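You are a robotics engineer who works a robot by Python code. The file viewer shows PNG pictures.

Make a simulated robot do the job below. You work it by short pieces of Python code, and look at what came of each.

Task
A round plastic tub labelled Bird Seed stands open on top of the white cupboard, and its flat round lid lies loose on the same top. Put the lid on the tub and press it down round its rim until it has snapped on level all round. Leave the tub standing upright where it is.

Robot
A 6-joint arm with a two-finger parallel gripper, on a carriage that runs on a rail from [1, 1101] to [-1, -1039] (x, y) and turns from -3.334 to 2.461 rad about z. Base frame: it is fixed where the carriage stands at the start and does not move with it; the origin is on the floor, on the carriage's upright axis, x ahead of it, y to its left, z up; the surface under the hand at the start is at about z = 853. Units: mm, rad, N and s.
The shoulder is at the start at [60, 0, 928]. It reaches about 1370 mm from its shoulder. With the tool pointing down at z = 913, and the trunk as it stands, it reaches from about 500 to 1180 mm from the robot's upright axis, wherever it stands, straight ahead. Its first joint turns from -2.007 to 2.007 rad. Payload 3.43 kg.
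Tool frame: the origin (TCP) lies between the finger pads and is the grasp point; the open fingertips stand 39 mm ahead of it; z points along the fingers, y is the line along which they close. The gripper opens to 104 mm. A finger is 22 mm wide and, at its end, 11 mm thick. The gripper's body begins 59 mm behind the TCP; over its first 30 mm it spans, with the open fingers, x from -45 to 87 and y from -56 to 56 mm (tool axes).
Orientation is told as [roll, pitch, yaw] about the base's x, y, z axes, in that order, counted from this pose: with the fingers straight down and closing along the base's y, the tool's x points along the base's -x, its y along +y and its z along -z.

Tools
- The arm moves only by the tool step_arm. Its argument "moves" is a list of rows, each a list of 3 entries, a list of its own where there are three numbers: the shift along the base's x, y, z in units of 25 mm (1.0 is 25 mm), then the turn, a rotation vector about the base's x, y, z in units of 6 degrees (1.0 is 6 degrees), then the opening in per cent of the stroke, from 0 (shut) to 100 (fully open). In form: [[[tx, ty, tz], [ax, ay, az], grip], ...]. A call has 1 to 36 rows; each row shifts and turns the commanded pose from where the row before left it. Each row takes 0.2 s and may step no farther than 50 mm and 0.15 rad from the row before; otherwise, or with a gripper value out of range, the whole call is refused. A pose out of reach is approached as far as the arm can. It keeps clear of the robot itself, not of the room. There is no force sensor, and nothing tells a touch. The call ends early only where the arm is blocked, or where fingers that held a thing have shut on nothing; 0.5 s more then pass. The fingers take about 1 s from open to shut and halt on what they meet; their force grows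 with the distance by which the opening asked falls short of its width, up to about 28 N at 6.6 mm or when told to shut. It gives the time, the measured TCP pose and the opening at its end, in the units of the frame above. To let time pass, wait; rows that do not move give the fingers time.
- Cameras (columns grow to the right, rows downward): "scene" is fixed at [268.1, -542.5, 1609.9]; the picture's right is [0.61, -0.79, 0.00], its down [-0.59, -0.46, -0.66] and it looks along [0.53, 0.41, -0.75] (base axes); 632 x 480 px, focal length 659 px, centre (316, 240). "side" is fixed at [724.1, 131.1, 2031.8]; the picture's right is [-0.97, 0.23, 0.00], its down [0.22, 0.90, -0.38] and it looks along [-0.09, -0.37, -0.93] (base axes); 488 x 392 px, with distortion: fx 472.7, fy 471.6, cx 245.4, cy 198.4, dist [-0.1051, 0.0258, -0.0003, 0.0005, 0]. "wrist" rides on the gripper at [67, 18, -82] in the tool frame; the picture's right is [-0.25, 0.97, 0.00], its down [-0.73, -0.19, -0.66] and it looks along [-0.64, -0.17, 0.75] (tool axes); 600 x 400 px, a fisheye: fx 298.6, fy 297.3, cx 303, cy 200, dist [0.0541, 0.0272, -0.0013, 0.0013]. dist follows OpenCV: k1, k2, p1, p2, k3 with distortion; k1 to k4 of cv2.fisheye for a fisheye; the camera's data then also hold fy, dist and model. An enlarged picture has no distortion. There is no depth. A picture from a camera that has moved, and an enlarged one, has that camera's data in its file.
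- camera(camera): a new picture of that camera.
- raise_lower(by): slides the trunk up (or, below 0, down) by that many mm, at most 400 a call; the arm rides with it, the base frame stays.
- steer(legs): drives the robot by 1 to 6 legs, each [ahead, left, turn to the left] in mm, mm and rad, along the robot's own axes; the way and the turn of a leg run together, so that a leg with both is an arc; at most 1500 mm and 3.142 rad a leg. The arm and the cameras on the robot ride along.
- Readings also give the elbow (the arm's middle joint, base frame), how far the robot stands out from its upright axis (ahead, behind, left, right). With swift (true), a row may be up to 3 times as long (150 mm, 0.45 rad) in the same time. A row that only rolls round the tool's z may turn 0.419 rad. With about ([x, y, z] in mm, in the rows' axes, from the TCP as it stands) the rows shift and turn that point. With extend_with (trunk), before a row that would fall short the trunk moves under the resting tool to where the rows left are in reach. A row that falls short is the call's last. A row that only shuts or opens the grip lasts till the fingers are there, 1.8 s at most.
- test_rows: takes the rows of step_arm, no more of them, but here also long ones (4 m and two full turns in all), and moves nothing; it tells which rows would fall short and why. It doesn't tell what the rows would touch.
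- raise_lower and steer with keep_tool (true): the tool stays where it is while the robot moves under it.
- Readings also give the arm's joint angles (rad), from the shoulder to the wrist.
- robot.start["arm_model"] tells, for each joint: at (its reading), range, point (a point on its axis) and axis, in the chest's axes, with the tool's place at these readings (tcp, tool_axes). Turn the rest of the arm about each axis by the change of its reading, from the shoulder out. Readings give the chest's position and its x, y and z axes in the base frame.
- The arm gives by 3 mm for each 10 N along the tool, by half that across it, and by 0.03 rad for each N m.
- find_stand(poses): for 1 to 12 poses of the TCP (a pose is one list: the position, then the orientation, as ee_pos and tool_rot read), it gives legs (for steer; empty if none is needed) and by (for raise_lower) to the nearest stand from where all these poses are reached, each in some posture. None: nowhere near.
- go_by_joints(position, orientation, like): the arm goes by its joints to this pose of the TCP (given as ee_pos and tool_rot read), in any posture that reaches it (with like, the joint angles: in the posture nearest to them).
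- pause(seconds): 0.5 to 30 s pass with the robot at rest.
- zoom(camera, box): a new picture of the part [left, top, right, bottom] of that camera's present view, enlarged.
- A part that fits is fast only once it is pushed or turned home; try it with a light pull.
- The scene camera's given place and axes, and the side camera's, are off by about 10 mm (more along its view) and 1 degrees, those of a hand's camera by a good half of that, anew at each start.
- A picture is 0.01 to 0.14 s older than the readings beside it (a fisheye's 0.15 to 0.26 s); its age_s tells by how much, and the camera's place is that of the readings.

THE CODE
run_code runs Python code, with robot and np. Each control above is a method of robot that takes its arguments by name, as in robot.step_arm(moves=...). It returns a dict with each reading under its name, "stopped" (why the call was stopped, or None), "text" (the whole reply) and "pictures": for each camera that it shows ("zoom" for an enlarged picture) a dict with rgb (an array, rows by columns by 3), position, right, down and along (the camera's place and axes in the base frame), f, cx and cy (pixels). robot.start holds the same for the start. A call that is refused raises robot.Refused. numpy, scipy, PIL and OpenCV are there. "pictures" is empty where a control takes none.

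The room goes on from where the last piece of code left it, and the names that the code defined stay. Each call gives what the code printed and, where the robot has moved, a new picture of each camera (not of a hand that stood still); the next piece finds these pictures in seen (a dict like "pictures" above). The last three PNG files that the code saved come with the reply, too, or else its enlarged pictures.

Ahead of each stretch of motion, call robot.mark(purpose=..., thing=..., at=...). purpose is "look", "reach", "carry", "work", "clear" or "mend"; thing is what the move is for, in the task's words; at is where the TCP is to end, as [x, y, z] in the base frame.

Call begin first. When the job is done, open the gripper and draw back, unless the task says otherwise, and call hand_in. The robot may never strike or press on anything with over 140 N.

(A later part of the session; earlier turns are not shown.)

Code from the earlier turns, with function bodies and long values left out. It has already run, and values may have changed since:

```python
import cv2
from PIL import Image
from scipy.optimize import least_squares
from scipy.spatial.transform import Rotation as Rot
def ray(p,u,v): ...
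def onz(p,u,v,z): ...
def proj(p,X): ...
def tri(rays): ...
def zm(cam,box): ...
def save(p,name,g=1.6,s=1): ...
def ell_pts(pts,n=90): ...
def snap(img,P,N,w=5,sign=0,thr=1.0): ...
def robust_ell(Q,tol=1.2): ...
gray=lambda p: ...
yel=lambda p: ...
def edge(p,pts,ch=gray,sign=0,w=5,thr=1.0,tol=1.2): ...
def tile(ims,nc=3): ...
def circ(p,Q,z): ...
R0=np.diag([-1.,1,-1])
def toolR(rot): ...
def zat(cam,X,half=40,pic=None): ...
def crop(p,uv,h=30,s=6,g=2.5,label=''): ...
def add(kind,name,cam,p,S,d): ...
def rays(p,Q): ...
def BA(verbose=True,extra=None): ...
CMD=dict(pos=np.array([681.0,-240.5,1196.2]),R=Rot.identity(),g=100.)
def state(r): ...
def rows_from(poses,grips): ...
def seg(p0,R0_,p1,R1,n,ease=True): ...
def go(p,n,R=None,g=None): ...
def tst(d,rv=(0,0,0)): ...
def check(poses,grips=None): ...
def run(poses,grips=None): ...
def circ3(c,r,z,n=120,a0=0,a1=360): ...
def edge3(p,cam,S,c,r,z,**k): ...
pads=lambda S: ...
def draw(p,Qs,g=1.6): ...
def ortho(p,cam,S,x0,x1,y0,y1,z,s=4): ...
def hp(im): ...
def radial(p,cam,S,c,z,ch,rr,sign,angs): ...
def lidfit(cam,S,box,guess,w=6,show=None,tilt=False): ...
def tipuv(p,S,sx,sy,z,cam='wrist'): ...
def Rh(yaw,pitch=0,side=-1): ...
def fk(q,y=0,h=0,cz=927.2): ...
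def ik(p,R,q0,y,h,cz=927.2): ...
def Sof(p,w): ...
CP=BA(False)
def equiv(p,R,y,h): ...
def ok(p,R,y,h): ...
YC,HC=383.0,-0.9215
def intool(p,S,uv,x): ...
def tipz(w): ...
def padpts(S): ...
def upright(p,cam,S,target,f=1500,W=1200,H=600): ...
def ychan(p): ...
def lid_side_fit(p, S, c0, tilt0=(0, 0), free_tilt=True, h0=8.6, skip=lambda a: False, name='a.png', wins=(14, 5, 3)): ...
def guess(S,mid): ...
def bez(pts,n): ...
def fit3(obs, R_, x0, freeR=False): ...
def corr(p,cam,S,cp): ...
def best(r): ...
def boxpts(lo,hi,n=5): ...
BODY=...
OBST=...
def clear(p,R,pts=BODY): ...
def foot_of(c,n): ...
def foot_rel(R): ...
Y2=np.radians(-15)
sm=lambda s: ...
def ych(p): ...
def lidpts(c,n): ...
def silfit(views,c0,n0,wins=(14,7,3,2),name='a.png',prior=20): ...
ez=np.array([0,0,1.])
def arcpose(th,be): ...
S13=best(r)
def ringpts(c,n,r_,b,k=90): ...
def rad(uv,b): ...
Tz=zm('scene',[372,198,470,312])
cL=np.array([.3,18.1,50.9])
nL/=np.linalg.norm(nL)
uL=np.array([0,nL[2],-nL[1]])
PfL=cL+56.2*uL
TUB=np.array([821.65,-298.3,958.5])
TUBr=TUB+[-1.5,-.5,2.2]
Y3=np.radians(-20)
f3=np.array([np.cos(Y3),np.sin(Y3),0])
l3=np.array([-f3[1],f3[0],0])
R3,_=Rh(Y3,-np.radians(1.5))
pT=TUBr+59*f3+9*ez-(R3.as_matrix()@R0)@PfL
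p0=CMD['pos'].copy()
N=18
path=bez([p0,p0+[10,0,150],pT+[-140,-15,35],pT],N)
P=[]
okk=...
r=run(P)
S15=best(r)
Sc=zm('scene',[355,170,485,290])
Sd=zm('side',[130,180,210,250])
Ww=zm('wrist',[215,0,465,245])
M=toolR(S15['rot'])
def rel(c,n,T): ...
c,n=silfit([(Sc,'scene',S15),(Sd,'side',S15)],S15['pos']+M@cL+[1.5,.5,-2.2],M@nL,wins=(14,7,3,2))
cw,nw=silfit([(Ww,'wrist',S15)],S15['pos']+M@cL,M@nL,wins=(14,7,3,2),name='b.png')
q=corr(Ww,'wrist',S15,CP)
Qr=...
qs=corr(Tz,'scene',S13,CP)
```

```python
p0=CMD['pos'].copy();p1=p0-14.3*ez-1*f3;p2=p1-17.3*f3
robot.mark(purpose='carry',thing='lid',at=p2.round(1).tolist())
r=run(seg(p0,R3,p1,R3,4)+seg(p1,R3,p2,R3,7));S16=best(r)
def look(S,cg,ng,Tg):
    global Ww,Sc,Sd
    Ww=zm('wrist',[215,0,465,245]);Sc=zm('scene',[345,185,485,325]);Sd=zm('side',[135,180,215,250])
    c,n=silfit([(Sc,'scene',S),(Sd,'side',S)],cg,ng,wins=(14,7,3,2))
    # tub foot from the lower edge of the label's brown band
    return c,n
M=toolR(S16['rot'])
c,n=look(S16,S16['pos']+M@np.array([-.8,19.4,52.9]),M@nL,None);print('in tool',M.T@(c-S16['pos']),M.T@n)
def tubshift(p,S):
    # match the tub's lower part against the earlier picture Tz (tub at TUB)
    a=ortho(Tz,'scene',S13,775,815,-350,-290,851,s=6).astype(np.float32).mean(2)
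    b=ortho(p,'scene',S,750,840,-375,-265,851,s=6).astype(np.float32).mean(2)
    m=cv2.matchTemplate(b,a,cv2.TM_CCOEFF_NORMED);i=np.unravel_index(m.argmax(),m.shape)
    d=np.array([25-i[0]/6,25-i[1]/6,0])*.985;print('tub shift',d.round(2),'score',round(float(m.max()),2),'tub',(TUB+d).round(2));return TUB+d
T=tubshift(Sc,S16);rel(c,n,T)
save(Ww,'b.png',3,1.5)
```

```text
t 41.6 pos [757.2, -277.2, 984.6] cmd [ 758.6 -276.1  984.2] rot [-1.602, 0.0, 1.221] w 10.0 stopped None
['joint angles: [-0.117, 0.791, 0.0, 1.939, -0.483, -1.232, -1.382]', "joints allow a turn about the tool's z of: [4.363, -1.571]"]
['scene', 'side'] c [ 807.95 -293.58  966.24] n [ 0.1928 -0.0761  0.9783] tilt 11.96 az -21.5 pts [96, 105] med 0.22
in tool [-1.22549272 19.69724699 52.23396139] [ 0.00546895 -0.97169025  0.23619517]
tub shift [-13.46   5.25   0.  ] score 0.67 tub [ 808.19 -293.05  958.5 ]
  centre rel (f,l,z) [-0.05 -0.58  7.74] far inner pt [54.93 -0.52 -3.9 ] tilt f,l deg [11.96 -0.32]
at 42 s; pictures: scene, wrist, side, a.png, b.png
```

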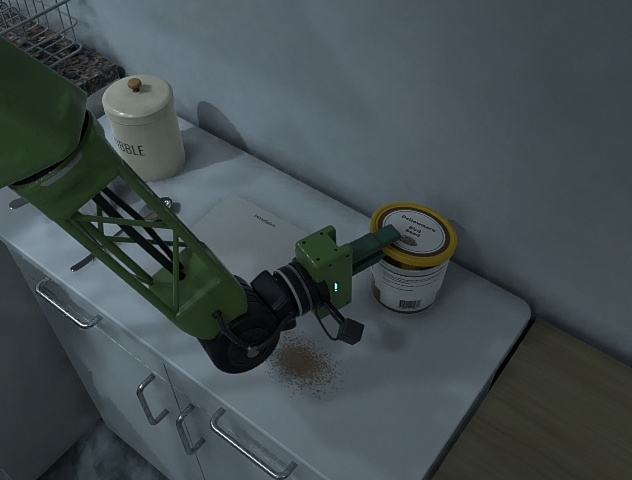

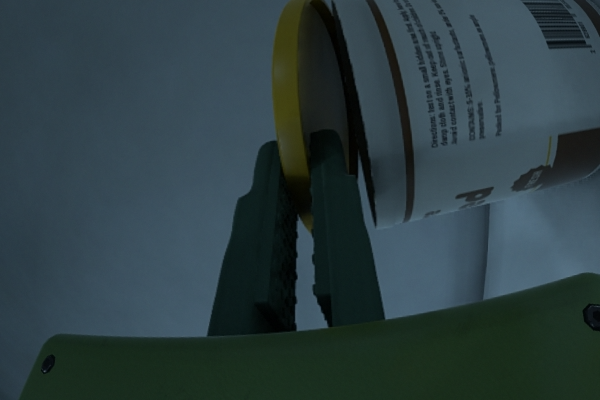

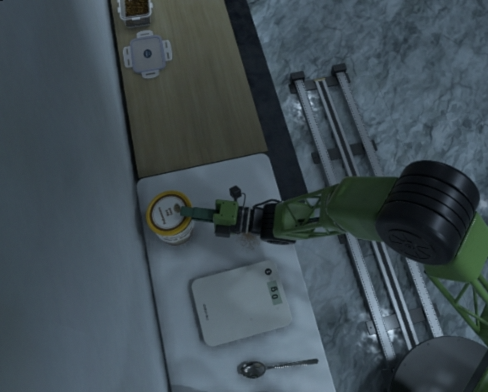

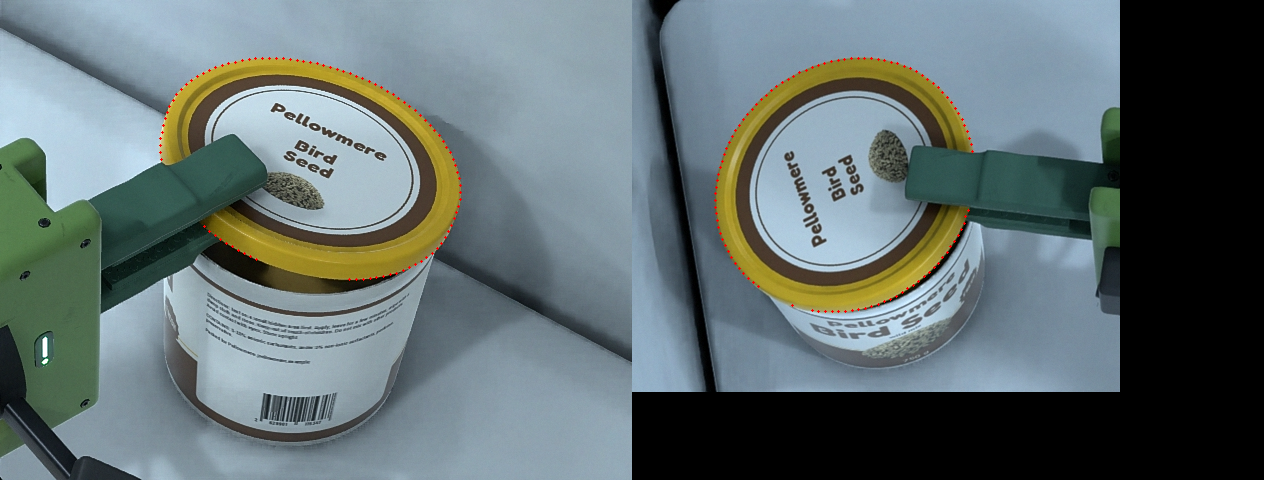

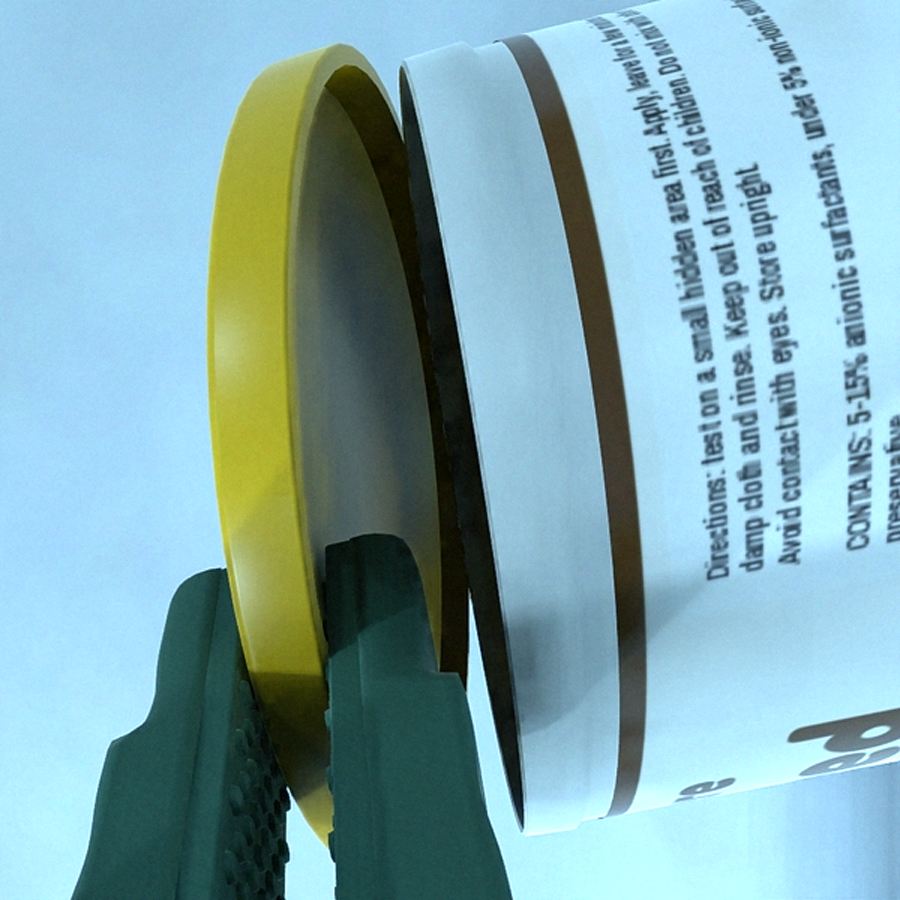

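```python
T0=T.copy()
p0=CMD['pos'].copy();p1=p0-24*f3-3*ez+.3*l3
robot.mark(purpose='carry',thing='lid',at=(p1-2*f3-18*ez).round(1).tolist())
r=run([(p0,R3)]+seg(p0,R3,p1,R3,7),[13.5]*8);S17=best(r)
c,n=look(S17,T0+[0,0,4],np.sin(.17)*f3+np.cos(.17)*ez,None)
T=tubshift(Sc,S17);rel(c,n,T)
save(Ww,'b.png',3,1.5)
M=toolR(S17['rot']);print('tub in tool',M.T@(T+[-1,0,2]-S17['pos']))
Wn=zm('wrist',[280,80,400,200]);U=upright(Wn,'wrist',S17,S17['pos']+M@np.array([0,10,22]),f=2600,W=1000,H=800);save(U,'c.png',3.5)
```

```text
t 43.9 pos [736.1, -267.5, 981.5] cmd [ 736.2 -267.6  981.2] rot [-1.6, 0.001, 1.22] w 13.5 stopped None
['joint angles: [-0.105, 0.777, 0.0, 1.991, -0.49, -1.267, -1.398]', "joints allow a turn about the tool's z of: [4.363, -1.571]"]
['scene', 'side'] c [ 807.76 -293.55  963.21] n [ 0.1857 -0.0765  0.9796] tilt 11.58 az -22.4 pts [98, 106] med 0.23
tub shift [-13.46   5.25   0.  ] score 0.63 tub [ 808.19 -293.05  958.5 ]
  centre rel (f,l,z) [-0.23 -0.62  4.71] far inner pt [54.83 -0.53 -6.56] tilt f,l deg [11.57 -0.48]
tub in tool [-0.44641527 22.95691184 74.85570066]
at 44 s; pictures: scene, wrist, side, a.png, b.png, c.png
```

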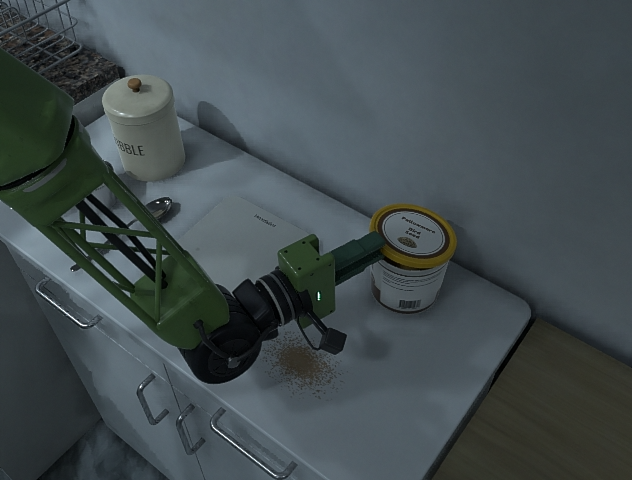

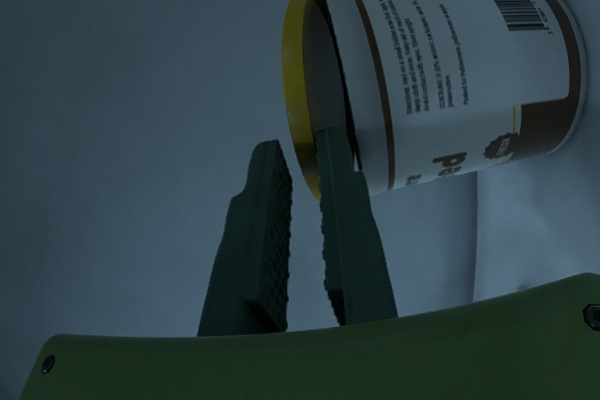

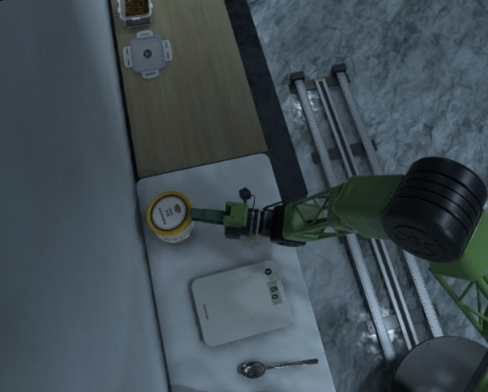

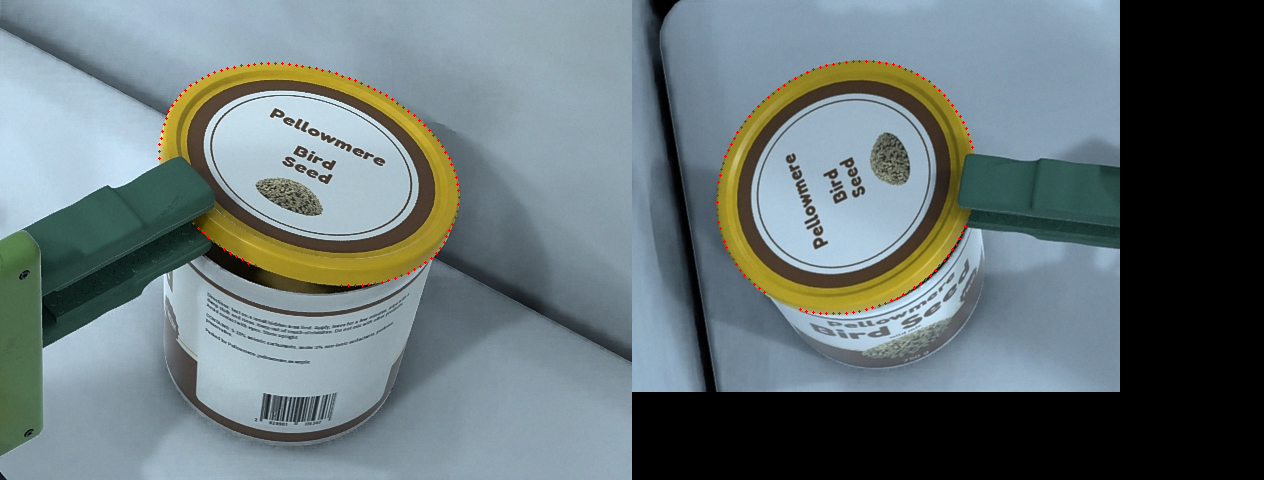

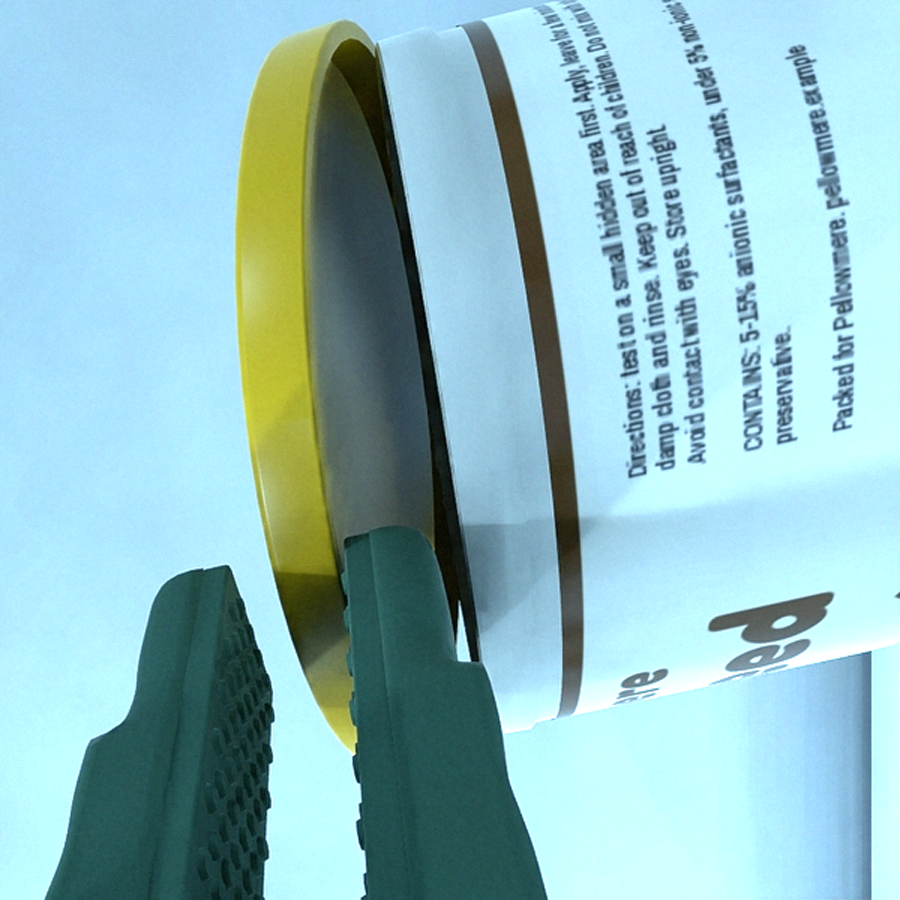

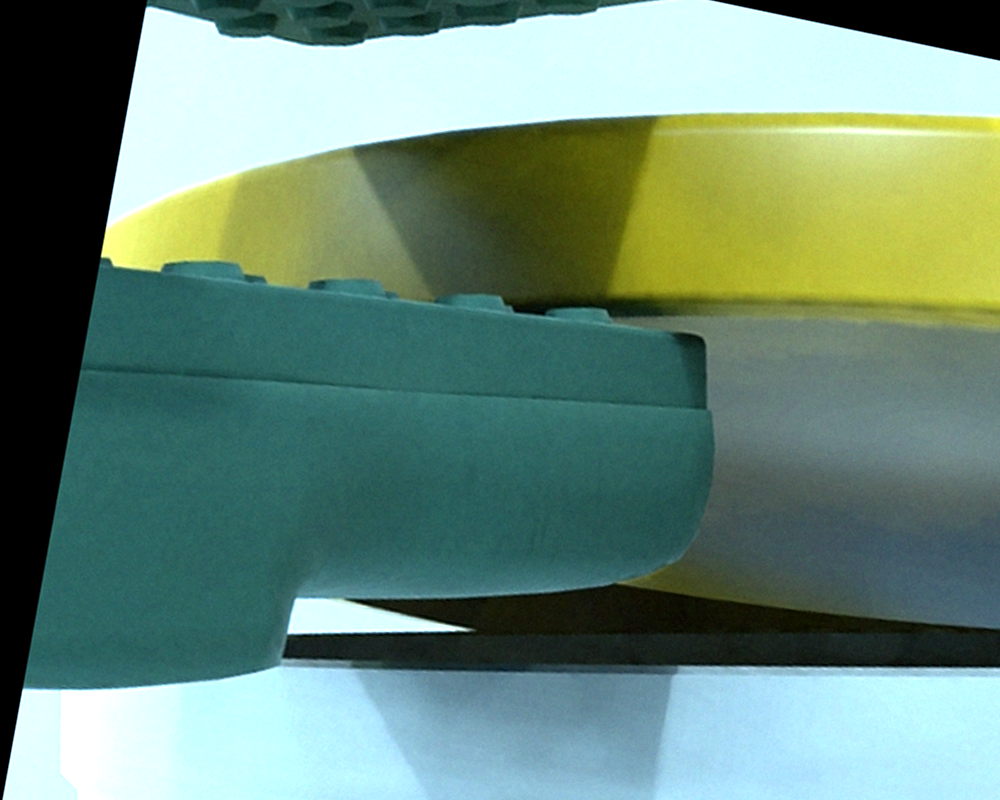

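```python
cw,nw=silfit([(Ww,'wrist',S17)],c+[-1,0,2],n,wins=(10,5,3,2),name=None,prior=1.0);print('lid in tool',M.T@(cw-S17['pos']))
q=corr(Ww,'wrist',S17,CP)
# tub's two side edges at the rim band
rs=[ray(q,395/1.5,36/1.5),ray(q,515/1.5,732/1.5)]
def f(a): return [abs(np.cross(d[:2]/np.linalg.norm(d[:2]),a-o[:2]))-55.2 for o,d in rs]
a=least_squares(f,T[:2]).x;print('tub (robot frame)',a,'ahead of TCP',(a-S17['pos'][:2])@f3[:2],'lid',(cw-S17['pos'])@f3)
Sd2=zm('side',[172,195,212,228]);qd=corr(Sd2,'side',S17,CP)
Sx=dict(S17);Sx['pos']=S17['pos']+[1,0,-2]
Image.fromarray(cv2.resize(draw(Sd2,[proj(qd,padpts(Sx))],2.2),None,fx=2,fy=2,interpolation=cv2.INTER_CUBIC)).save('a.png')
```

```text
['wrist'] c [ 806.79 -294.22  964.55] n [ 0.1807 -0.0723  0.9809] tilt 11.22 az -21.8 pts [59] med 0.23
lid in tool [ 0.79633019 18.90633567 74.99579063]
tub (robot frame) [ 805.82812447 -293.77142221] ahead of TCP 74.44541571968269 lid 75.49964397855362
at 44 s; pictures: a.png
```

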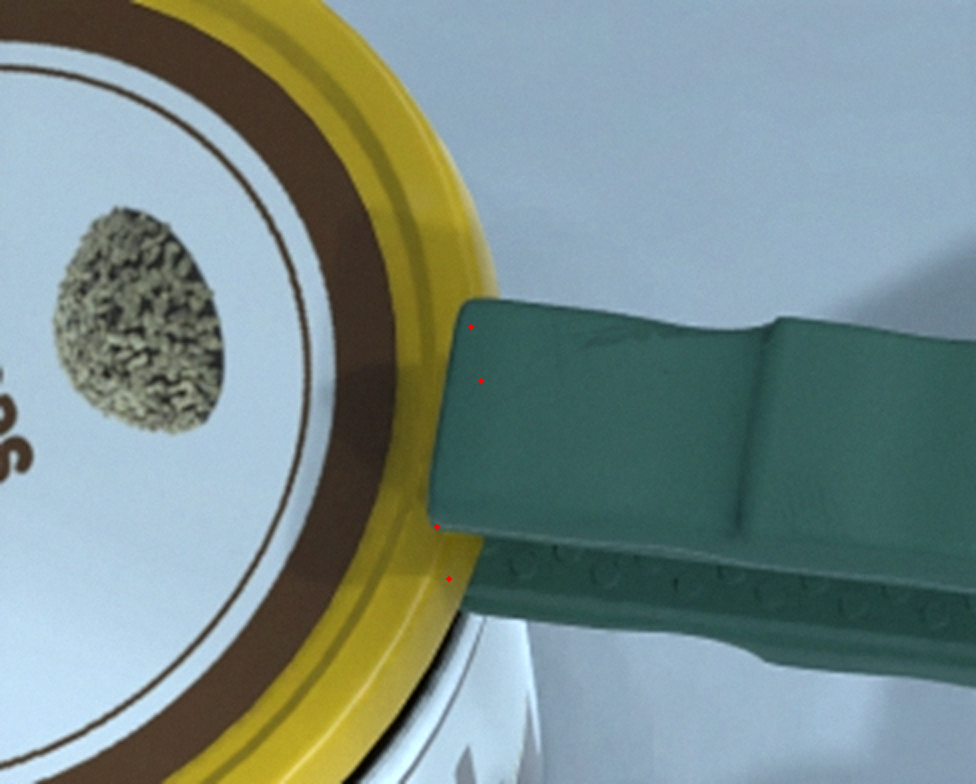

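```python
p0=CMD['pos'].copy()
robot.mark(purpose='carry',thing='lid',at=(p0-3*f3-22*ez).round(1).tolist())
r=run([(p0-1.5*f3-1*ez,R3),(p0-2.6*f3-2.5*ez,R3),(p0-2.7*f3-5*ez,R3),(p0-2.8*f3-7*ez,R3)]);S18=best(r)
c,n=look(S18,T0+[0,0,1],np.sin(.13)*f3+np.cos(.13)*ez,None)
T=tubshift(Sc,S18);rel(c,n,T)
save(Ww,'b.png',3,1.5)
```

```text
t 45.2 pos [733.1, -266.6, 973.6] cmd [ 733.6 -266.6  974.2] rot [-1.6, 0.001, 1.219] w 13.5 stopped None
['joint angles: [-0.101, 0.787, 0.0, 1.998, -0.49, -1.281, -1.405]', "joints allow a turn about the tool's z of: [4.363, -1.571]"]
['scene', 'side'] c [ 807.26 -293.1   959.22] n [ 0.1223 -0.0525  0.9911] tilt 7.65 az -23.2 pts [111, 108] med 0.43
tub shift [-13.79   5.25   0.  ] score 0.64 tub [ 807.86 -293.05  958.5 ]
  centre rel (f,l,z) [-0.55 -0.25  0.72] far inner pt [55.15 -0.2  -6.75] tilt f,l deg [ 7.64 -0.43]
at 45 s; pictures: scene, wrist, side, a.png, b.png
```

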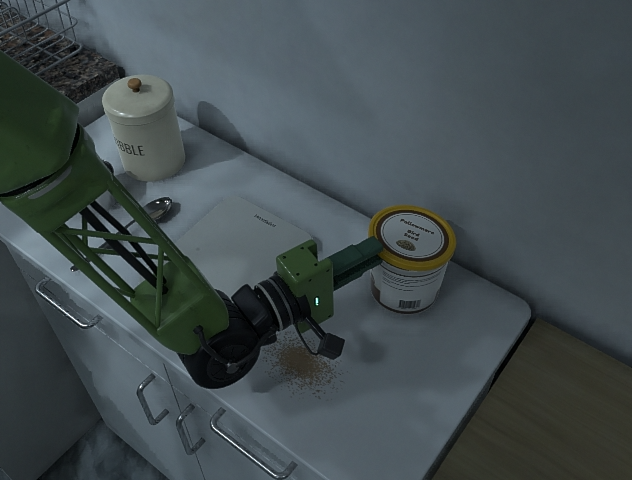

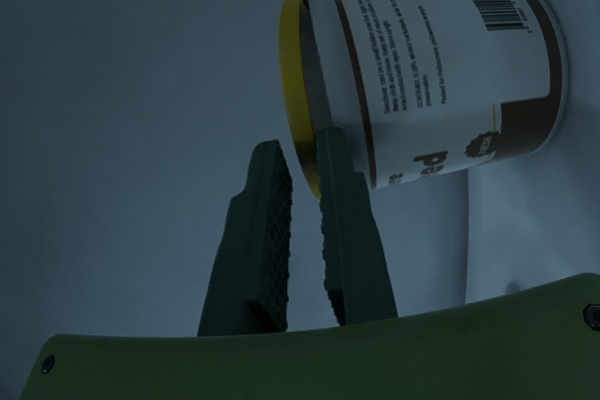

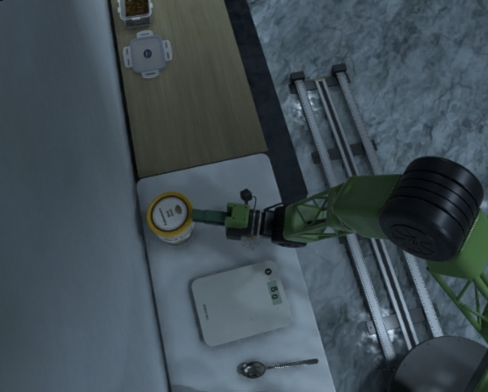

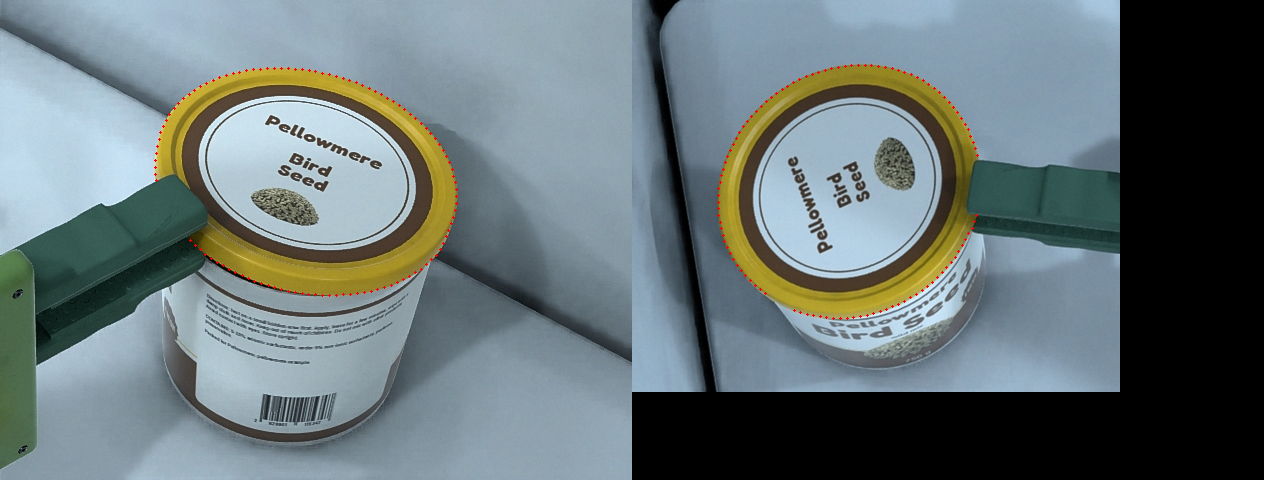

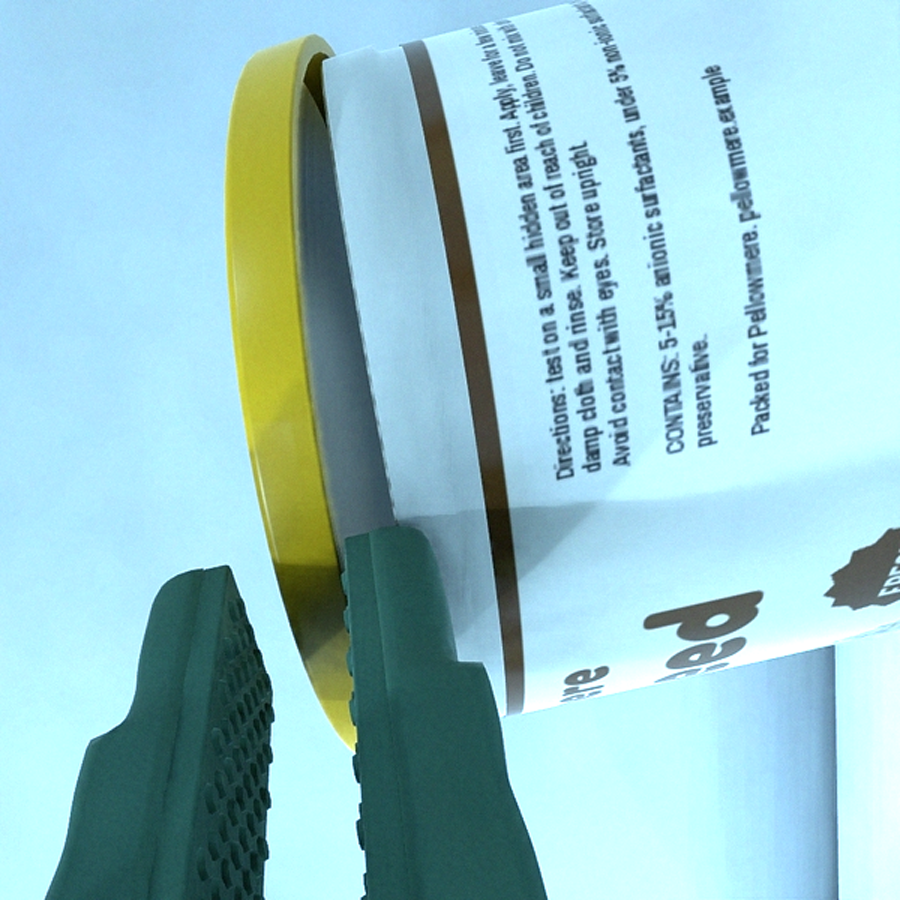

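```python
p0=CMD['pos'].copy()
robot.mark(purpose='carry',thing='lid',at=(p0-20*f3-13*ez).round(1).tolist())
r=run([(p0-a*f3-b*ez,R3) for a,b in [(.1,2.5),(.3,6),(.5,9.5),(.7,12.5),(1.5,14),(5,14.5),(13,14),(20,13)]]);S19=best(r)
c,n=look(S19,T0+[0,0,-4.5],np.sin(.02)*f3+np.cos(.02)*ez,None)
T=tubshift(Sc,S19);rel(c,n,T)
U=upright(Ww,'wrist',S19,T+[-1,0,-5],f=1700,W=1300,H=600);save(U,'b.png',3)
U19=U;Ww19=Ww;Sc19=Sc;Sd19=Sd
```

```text
t 47.2 pos [713.7, -259.4, 961.0] cmd [ 714.8 -259.8  961.2] rot [-1.6, 0.001, 1.22] w 13.5 stopped None
['joint angles: [-0.089, 0.792, 0.0, 2.042, -0.497, -1.328, -1.426]', "joints allow a turn about the tool's z of: [4.363, -1.571]"]
['scene', 'side'] c [ 807.47 -292.94  954.08] n [ 0.0069 -0.0073  0.9999] tilt 0.57 az -46.8 pts [118, 109] med 0.28
tub shift [-13.79   5.25   0.  ] score 0.64 tub [ 807.86 -293.05  958.5 ]
  centre rel (f,l,z) [-0.4  -0.03 -4.42] far inner pt [55.79 -0.03 -4.93] tilt f,l deg [ 0.51 -0.26]
at 47 s; pictures: scene, wrist, side, a.png, b.png
```

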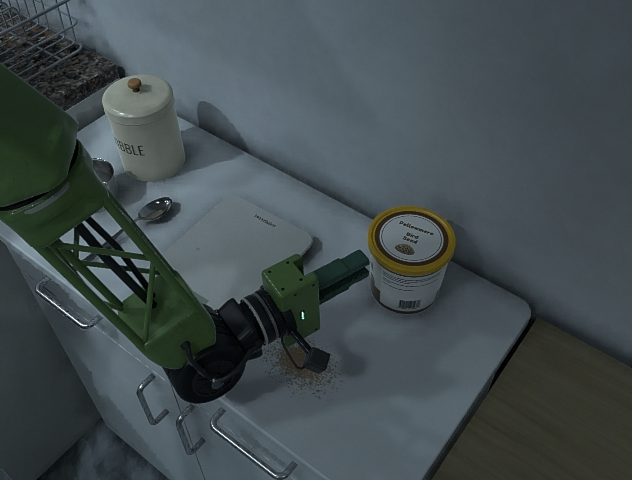

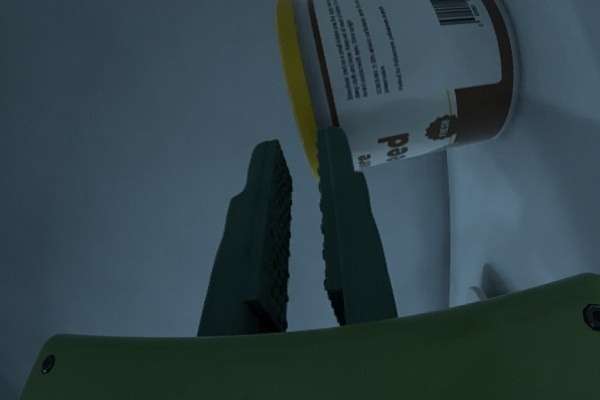

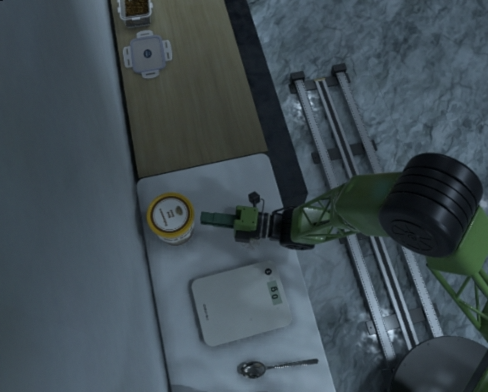

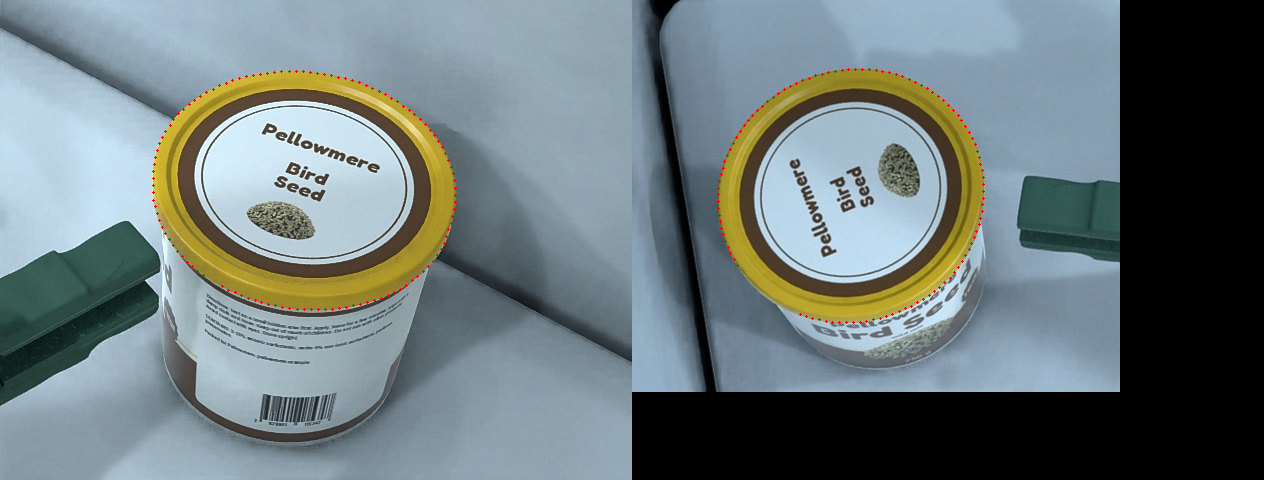

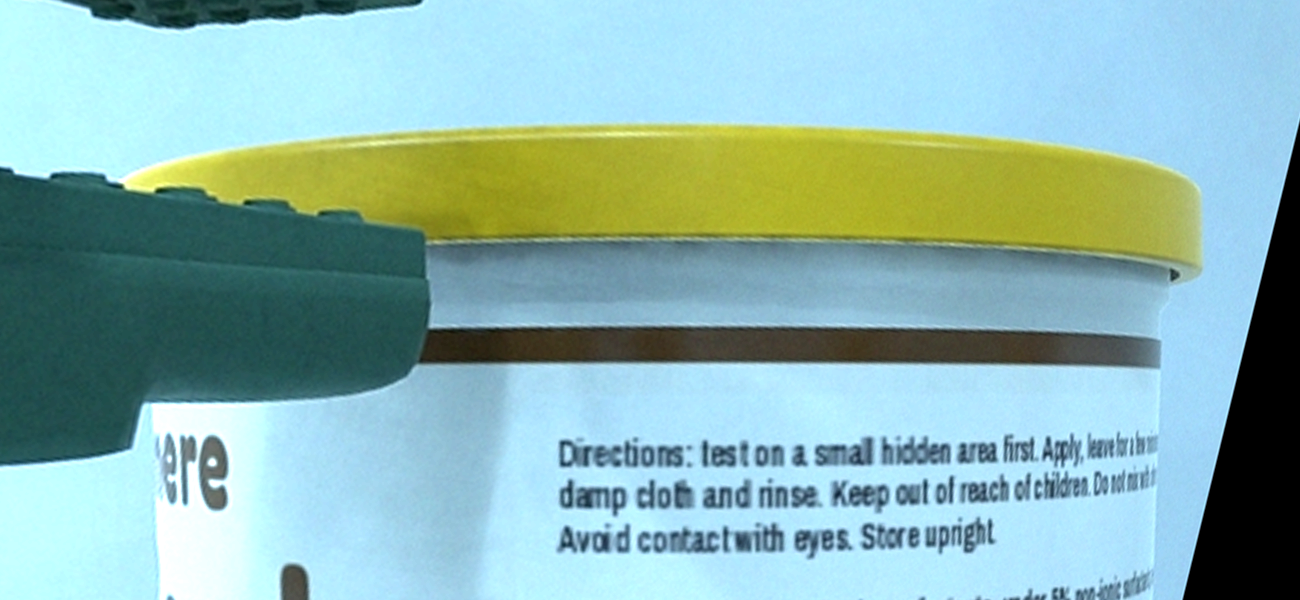

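```python
C19=c.copy();CR=c+[-1.2,-.2,2.0]   # lid's mouth centre, robot frame
ZTOP=CR[2]+8.85
OBST['wall']=([896,-2000,0],[1000,2000,3000])
def fingers(w): return np.r_[boxpts([-11,-w/2-12,-59],[11,w/2+12,tipz(w)],6)]
def tubclear(p,R,w):
    X=p+np.r_[BODY,fingers(w)]@(R.as_matrix()@R0).T
    return round(np.hypot(np.maximum(np.linalg.norm(X[:,:2]-CR[:2],axis=1)-58.4,0),np.maximum(X[:,2]-ZTOP,0)).min())
TILT=np.radians(13);RP=Rot.from_rotvec([0,-TILT,0]);MP=RP.as_matrix()@R0;print(MP[:,2])
CT=np.array([9.5,0,tipz(0)-.2])
def press_pose(a,dz,rr=53.): return np.array([CR[0]+rr*np.cos(a),CR[1]+rr*np.sin(a),ZTOP+dz])-MP@CT
for a in (0,45,90,180,270): print(a,clear(press_pose(np.radians(a),0),RP),ik(press_pose(np.radians(a),0),RP,[0,.7,0,1.2,0,1,-.6],YC,HC)[0].round(2))
pl=CMD['pos']-10*f3+45*ez
qa,_=ik(pl,R3,np.array(r['joint angles']),YC,HC)
ph=press_pose(np.pi,40);qb,_=ik(ph,RP,[0,.7,0,1.2,0,1,-.6],YC,HC);print(qa.round(2),qb.round(2))
for q_a in (np.array(r['joint angles']),qa):
  for s in np.linspace(0,1,11):
    X,Mx,_=fk(q_a+(qb-q_a)*s,YC,HC);Rr=Rot.from_matrix(Mx@R0.T);print(X.round(),tubclear(X,Rr,14),clear(X,Rr,np.r_[BODY,fingers(14)]))
```

```text
[ 0.22495105  0.         -0.97437006]
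0 {'cup': 173, 'scale': 186, 'handle': 314, 'tbl': 238, 'wall': 0} [-0.24  0.88  0.    1.1   0.17  1.   -0.76]
45 {'cup': 173, 'scale': 168, 'handle': 303, 'tbl': 259, 'wall': 16} [-0.26  0.82  0.    1.23  0.17  0.92 -0.75]
90 {'cup': 173, 'scale': 162, 'handle': 277, 'tbl': 268, 'wall': 53} [-0.25  0.76  0.    1.36  0.19  0.85 -0.78]
180 {'cup': 173, 'scale': 186, 'handle': 247, 'tbl': 238, 'wall': 106} [-0.17  0.75  0.    1.37  0.2   0.86 -0.87]
270 {'cup': 173, 'scale': 218, 'handle': 277, 'tbl': 217, 'wall': 53} [-0.17  0.87  0.    1.12  0.18  1.   -0.84]
[-0.08  0.72  0.    2.06 -0.51 -1.28 -1.4 ] [-0.17  0.73  0.    1.33  0.19  0.92 -0.86]
[ 714. -262.  961.] 17 {'cup': 32, 'scale': 37, 'handle': 71, 'tbl': 163, 'wall': 157}
[ 729. -297.  949.] 0 {'cup': 44, 'scale': 52, 'handle': 90, 'tbl': 142, 'wall': 141}
[ 739. -327.  941.] 0 {'cup': 44, 'scale': 75, 'handle': 114, 'tbl': 127, 'wall': 130}
[ 744. -351.  936.] 11 {'cup': 49, 'scale': 102, 'handle': 132, 'tbl': 121, 'wall': 124}
[ 747. -368.  934.] 13 {'cup': 51, 'scale': 131, 'handle': 144, 'tbl': 117, 'wall': 122}
[ 748. -376.  937.] 6 {'cup': 52, 'scale': 155, 'handle': 155, 'tbl': 115, 'wall': 122}
[ 749. -375.  943.] 16 {'cup': 58, 'scale': 169, 'handle': 164, 'tbl': 122, 'wall': 123}
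[ 750. -365.  955.] 13 {'cup': 70, 'scale': 177, 'handle': 181, 'tbl': 135, 'wall': 124}
[ 752. -347.  972.] 0 {'cup': 89, 'scale': 185, 'handle': 207, 'tbl': 157, 'wall': 118}
[ 755. -323.  995.] 4 {'cup': 114, 'scale': 188, 'handle': 241, 'tbl': 189, 'wall': 112}
[ 758. -293. 1026.] 37 {'cup': 148, 'scale': 181, 'handle': 282, 'tbl': 231, 'wall': 106}
[ 705. -256. 1006.] 35 {'cup': 79, 'scale': 77, 'handle': 117, 'tbl': 195, 'wall': 165}
[ 721. -292.  992.] 8 {'cup': 87, 'scale': 89, 'handle': 133, 'tbl': 173, 'wall': 149}
[ 730. -323.  980.] 3 {'cup': 83, 'scale': 107, 'handle': 152, 'tbl': 157, 'wall': 138}
[ 736. -348.  972.] 14 {'cup': 84, 'scale': 131, 'handle': 159, 'tbl': 149, 'wall': 132}
[ 739. -364.  966.] 25 {'cup': 83, 'scale': 154, 'handle': 165, 'tbl': 141, 'wall': 130}
[ 741. -372.  964.] 28 {'cup': 79, 'scale': 169, 'handle': 170, 'tbl': 136, 'wall': 129}
[ 743. -372.  966.] 25 {'cup': 81, 'scale': 178, 'handle': 177, 'tbl': 141, 'wall': 129}
[ 745. -362.  972.] 15 {'cup': 87, 'scale': 185, 'handle': 192, 'tbl': 151, 'wall': 129}
[ 749. -345.  983.] 0 {'cup': 100, 'scale': 191, 'handle': 215, 'tbl': 167, 'wall': 121}
[ 753. -322. 1001.] 9 {'cup': 120, 'scale': 190, 'handle': 245, 'tbl': 194, 'wall': 114}
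[ 758. -293. 1026.] 37 {'cup': 148, 'scale': 181, 'handle': 282, 'tbl': 231, 'wall': 106}
at 47 s; pictures: none, as the robot has not moved
```

```python
WP=99.;GP=95.
Rz=lambda d:Rot.from_euler('z',np.radians(d))
def over(dz): return np.array([CR[0],CR[1],ZTOP+tipz(WP)+dz])
qa,_=ik(CMD['pos'],R3,np.array(r['joint angles']),YC,HC)
qb,_=ik(over(8),Rz(-67.5),[0,.7,0,1.2,0,1,0],YC,HC);print(qa.round(2),qb.round(2))
N=24;p0=CMD['pos'].copy()
path=bez([p0,p0+[-15,5,110],over(8)+[-25,10,75],over(8)],N)
P=[];G=[];qq=qa.copy();Rp=R3
def trap(s,a=.2):
    v=1/(1-a);return v*s*s/(2*a) if s<a else (1-v*(1-s)**2/(2*a) if s>1-a else v*(s-a/2))
for i,x in enumerate(path):
    s=(i+1)/N;h=trap(min(1,s/.94))
    w5=qa[5]+(qb[5]-qa[5])*h;w4=qa[4]*(1-sm(h/.42));w6=qa[6]+qa[4]+(qb[6]-qa[6]-qa[4])*h-w4
    sol=least_squares(lambda a:fk([a[0],a[1],0,a[2],w4,w5,w6],YC,HC)[0]-x,qq[[0,1,3]]).x
    qq=np.array([sol[0],sol[1],0,sol[2],w4,w5,w6]);Rr=Rot.from_matrix(fk(qq,YC,HC)[1]@R0.T)
    if i==N-1: Rr=Rz(-67.5)
    g=13.5+(GP-13.5)*np.clip((s-.3)/.3,0,1);P.append((x,Rr));G.append(g)
    print(x.round(),qq.round(2),round((Rr*Rp.inv()).magnitude(),3),'tub',tubclear(x,Rr,g*1.042),min(clear(x,Rr,np.r_[BODY,fingers(g*1.042)]).items(),key=lambda k:k[1]));Rp=Rr
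print(robot.test_rows(moves=rows_from(P,G))['text'])
# wrist housing size from the side picture
Sh=zm('side',[225,180,345,280]);qs=corr(Sh,'side',S19,CP);wc=S19['pos']-214.5*toolR(S19['rot'])[:,2]
Image.fromarray(cv2.resize(draw(Sh,[proj(qs,ringpts(wc,(qs['position']-wc)/np.linalg.norm(qs['position']-wc),68,0))],2.5),None,fx=1.5,fy=1.5)).save('a.png')
```

```text
[-0.09  0.79  0.    2.04 -0.5  -1.32 -1.43] [-0.24  0.85  0.    1.09 -0.    1.2   0.49]
[ 715. -260.  963.] [-0.09  0.78  0.    2.04 -0.5  -1.31 -1.41] 0.016 tub 17 ('cup', 37)
[ 714. -260.  968.] [-0.09  0.77  0.    2.05 -0.49 -1.26 -1.37] 0.048 tub 18 ('scale', 48)
[ 713. -259.  975.] [-0.1   0.74  0.    2.05 -0.47 -1.18 -1.32] 0.076 tub 19 ('scale', 62)
[ 713. -259.  984.] [-0.11  0.71  0.    2.05 -0.43 -1.08 -1.26] 0.104 tub 21 ('cup', 78)
[ 713. -259.  995.] [-0.14  0.67  0.    2.04 -0.35 -0.94 -1.21] 0.131 tub 24 ('cup', 94)
[ 714. -260. 1006.] [-0.16  0.63  0.    2.03 -0.25 -0.8  -1.17] 0.135 tub 29 ('cup', 107)
[ 716. -261. 1017.] [-0.18  0.61  0.    2.   -0.16 -0.66 -1.13] 0.137 tub 35 ('cup', 120)
[ 720. -262. 1028.] [-0.2   0.58  0.    1.96 -0.07 -0.52 -1.08] 0.141 tub 38 ('cup', 131)
[ 725. -263. 1037.] [-0.2   0.57  0.    1.92 -0.02 -0.38 -1.  ] 0.147 tub 38 ('cup', 142)
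[ 731. -266. 1045.] [-0.21  0.56  0.    1.87 -0.   -0.24 -0.89] 0.153 tub 39 ('wall', 136)
[ 738. -268. 1051.] [-0.21  0.56  0.    1.81 -0.   -0.1  -0.75] 0.155 tub 40 ('wall', 125)
[ 746. -271. 1055.] [-0.21  0.57  0.    1.75 -0.    0.04 -0.62] 0.156 tub 42 ('wall', 113)
[ 754. -274. 1057.] [-0.22  0.58  0.    1.68 -0.    0.18 -0.48] 0.157 tub 44 ('wall', 99)
[ 762. -277. 1057.] [-0.22  0.6   0.    1.61 -0.    0.32 -0.35] 0.159 tub 44 ('wall', 85)
[ 770. -280. 1055.] [-0.22  0.63  0.    1.53 -0.    0.46 -0.22] 0.16 tub 45 ('wall', 72)
[ 778. -283. 1051.] [-0.23  0.66  0.    1.46 -0.    0.6  -0.08] 0.161 tub 45 ('wall', 61)
[ 785. -285. 1046.] [-0.23  0.69  0.    1.38 -0.    0.74  0.05] 0.163 tub 41 ('wall', 52)
[ 791. -287. 1039.] [-0.23  0.73  0.    1.3  -0.    0.88  0.19] 0.164 tub 34 ('wall', 44)
[ 796. -289. 1033.] [-0.23  0.77  0.    1.22 -0.    1.    0.31] 0.148 tub 27 ('wall', 38)
[ 800. -291. 1026.] [-0.23  0.8   0.    1.16 -0.    1.1   0.4 ] 0.112 tub 21 ('wall', 34)
[ 803. -292. 1020.] [-0.24  0.83  0.    1.12 -0.    1.16  0.46] 0.076 tub 16 ('wall', 31)
[ 805. -293. 1015.] [-0.24  0.84  0.    1.1  -0.    1.2   0.49] 0.04 tub 12 ('wall', 24)
[ 806. -293. 1012.] [-0.24  0.85  0.    1.09 -0.    1.2   0.49] 0.007 tub 9 ('wall', 22)
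[ 806. -293. 1011.] [-0.24  0.85  0.    1.09 -0.    1.2   0.49] 0.001 tub 8 ('wall', 22)
every row is in reach
at 47 s; pictures: scene, wrist, side, a.png
```

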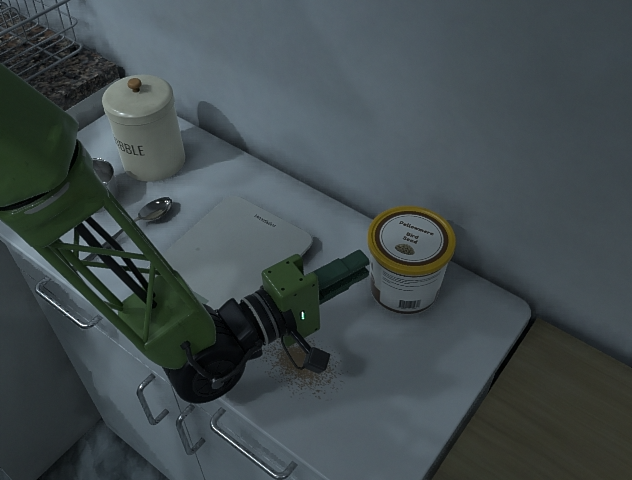

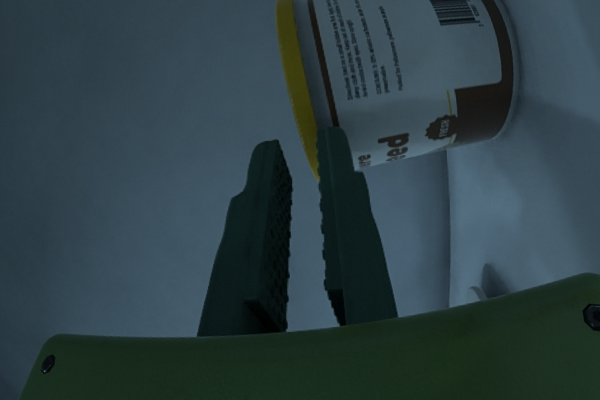

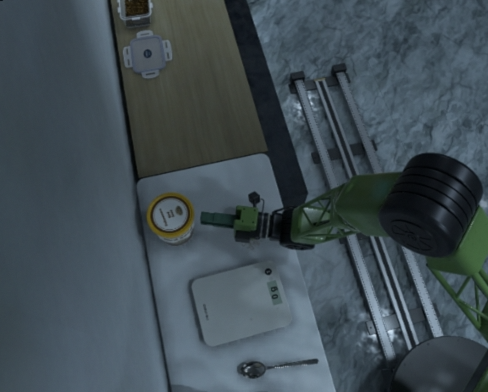

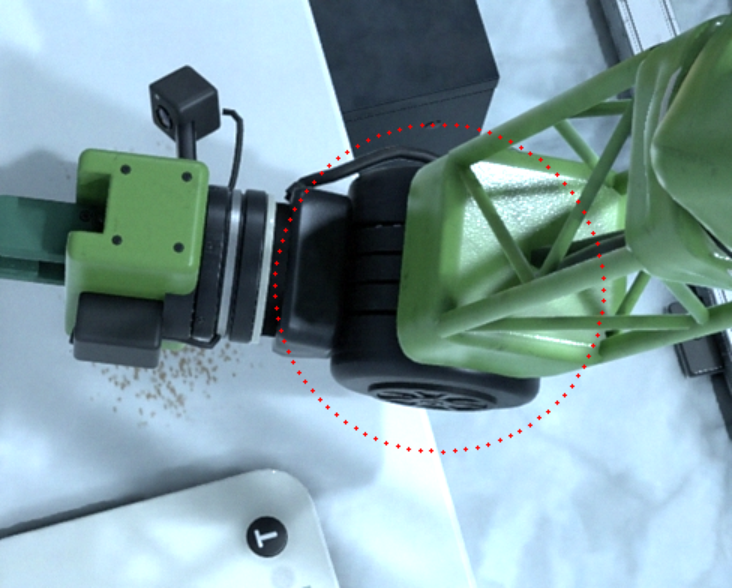

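```python
N=27
path=bez([p0,p0+[-15,5,110],over(8)+[-25,10,75],over(8)],N)
P=[];G=[];qq=qa.copy();Rp=R3;mx=0
for i,x in enumerate(path):
    s=(i+1)/N;h=trap(min(1,s/.94))
    w5=qa[5]+(qb[5]-qa[5])*h;w4=qa[4]*(1-sm(h/.42));w6=qa[6]+qa[4]+(qb[6]-qa[6]-qa[4])*h-w4
    sol=least_squares(lambda a:fk([a[0],a[1],0,a[2],w4,w5,w6],YC,HC)[0]-x,qq[[0,1,3]]).x
    qq=np.array([sol[0],sol[1],0,sol[2],w4,w5,w6]);Rr=Rot.from_matrix(fk(qq,YC,HC)[1]@R0.T)
    if i==N-1: Rr=Rz(-67.5)
    P.append((x,Rr));G.append(13.5+(GP-13.5)*np.clip((s-.3)/.3,0,1));mx=max(mx,(Rr*Rp.inv()).magnitude());Rp=Rr
print(mx)
robot.mark(purpose='reach',thing='lid',at=over(8).round(1).tolist())
r=run(P,G);S20=best(r)
Ww=zm('wrist',[150,30,450,270]);Sc=zm('scene',[345,185,485,325]);Sd=zm('side',[135,180,215,250])
cw,nw=silfit([(Ww,'wrist',S20)],CR,ez,name=None);M=toolR(S20['rot']);print('lid mouth in tool',M.T@(cw-S20['pos']),M.T@nw)
Image.fromarray(tile([draw(Ww,[],2.5),draw(Sc,[],2),draw(Sd,[],2)])).save('a.png')
```

```text
0.14554062963638212
t 52.7 pos [805.6, -291.9, 1011.6] cmd [ 806.3 -293.1 1010.9] rot [0.0, -0.005, -1.18] w 98.7 stopped None
['joint angles: [-0.236, 0.846, 0.0, 1.098, -0.002, 1.192, 0.496]', "joints allow a turn about the tool's z of: [2.443, -3.491]"]
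['wrist'] c [ 806.86 -293.41  953.76] n [-0.001  -0.0016  1.    ] tilt 0.11 az -121.3 pts [108] med 0.19
lid mouth in tool [-0.98047885  0.51687001 57.51483499] [-0.00461769 -0.00152472 -0.99998818]
at 53 s; pictures: scene, wrist, side, a.png
```

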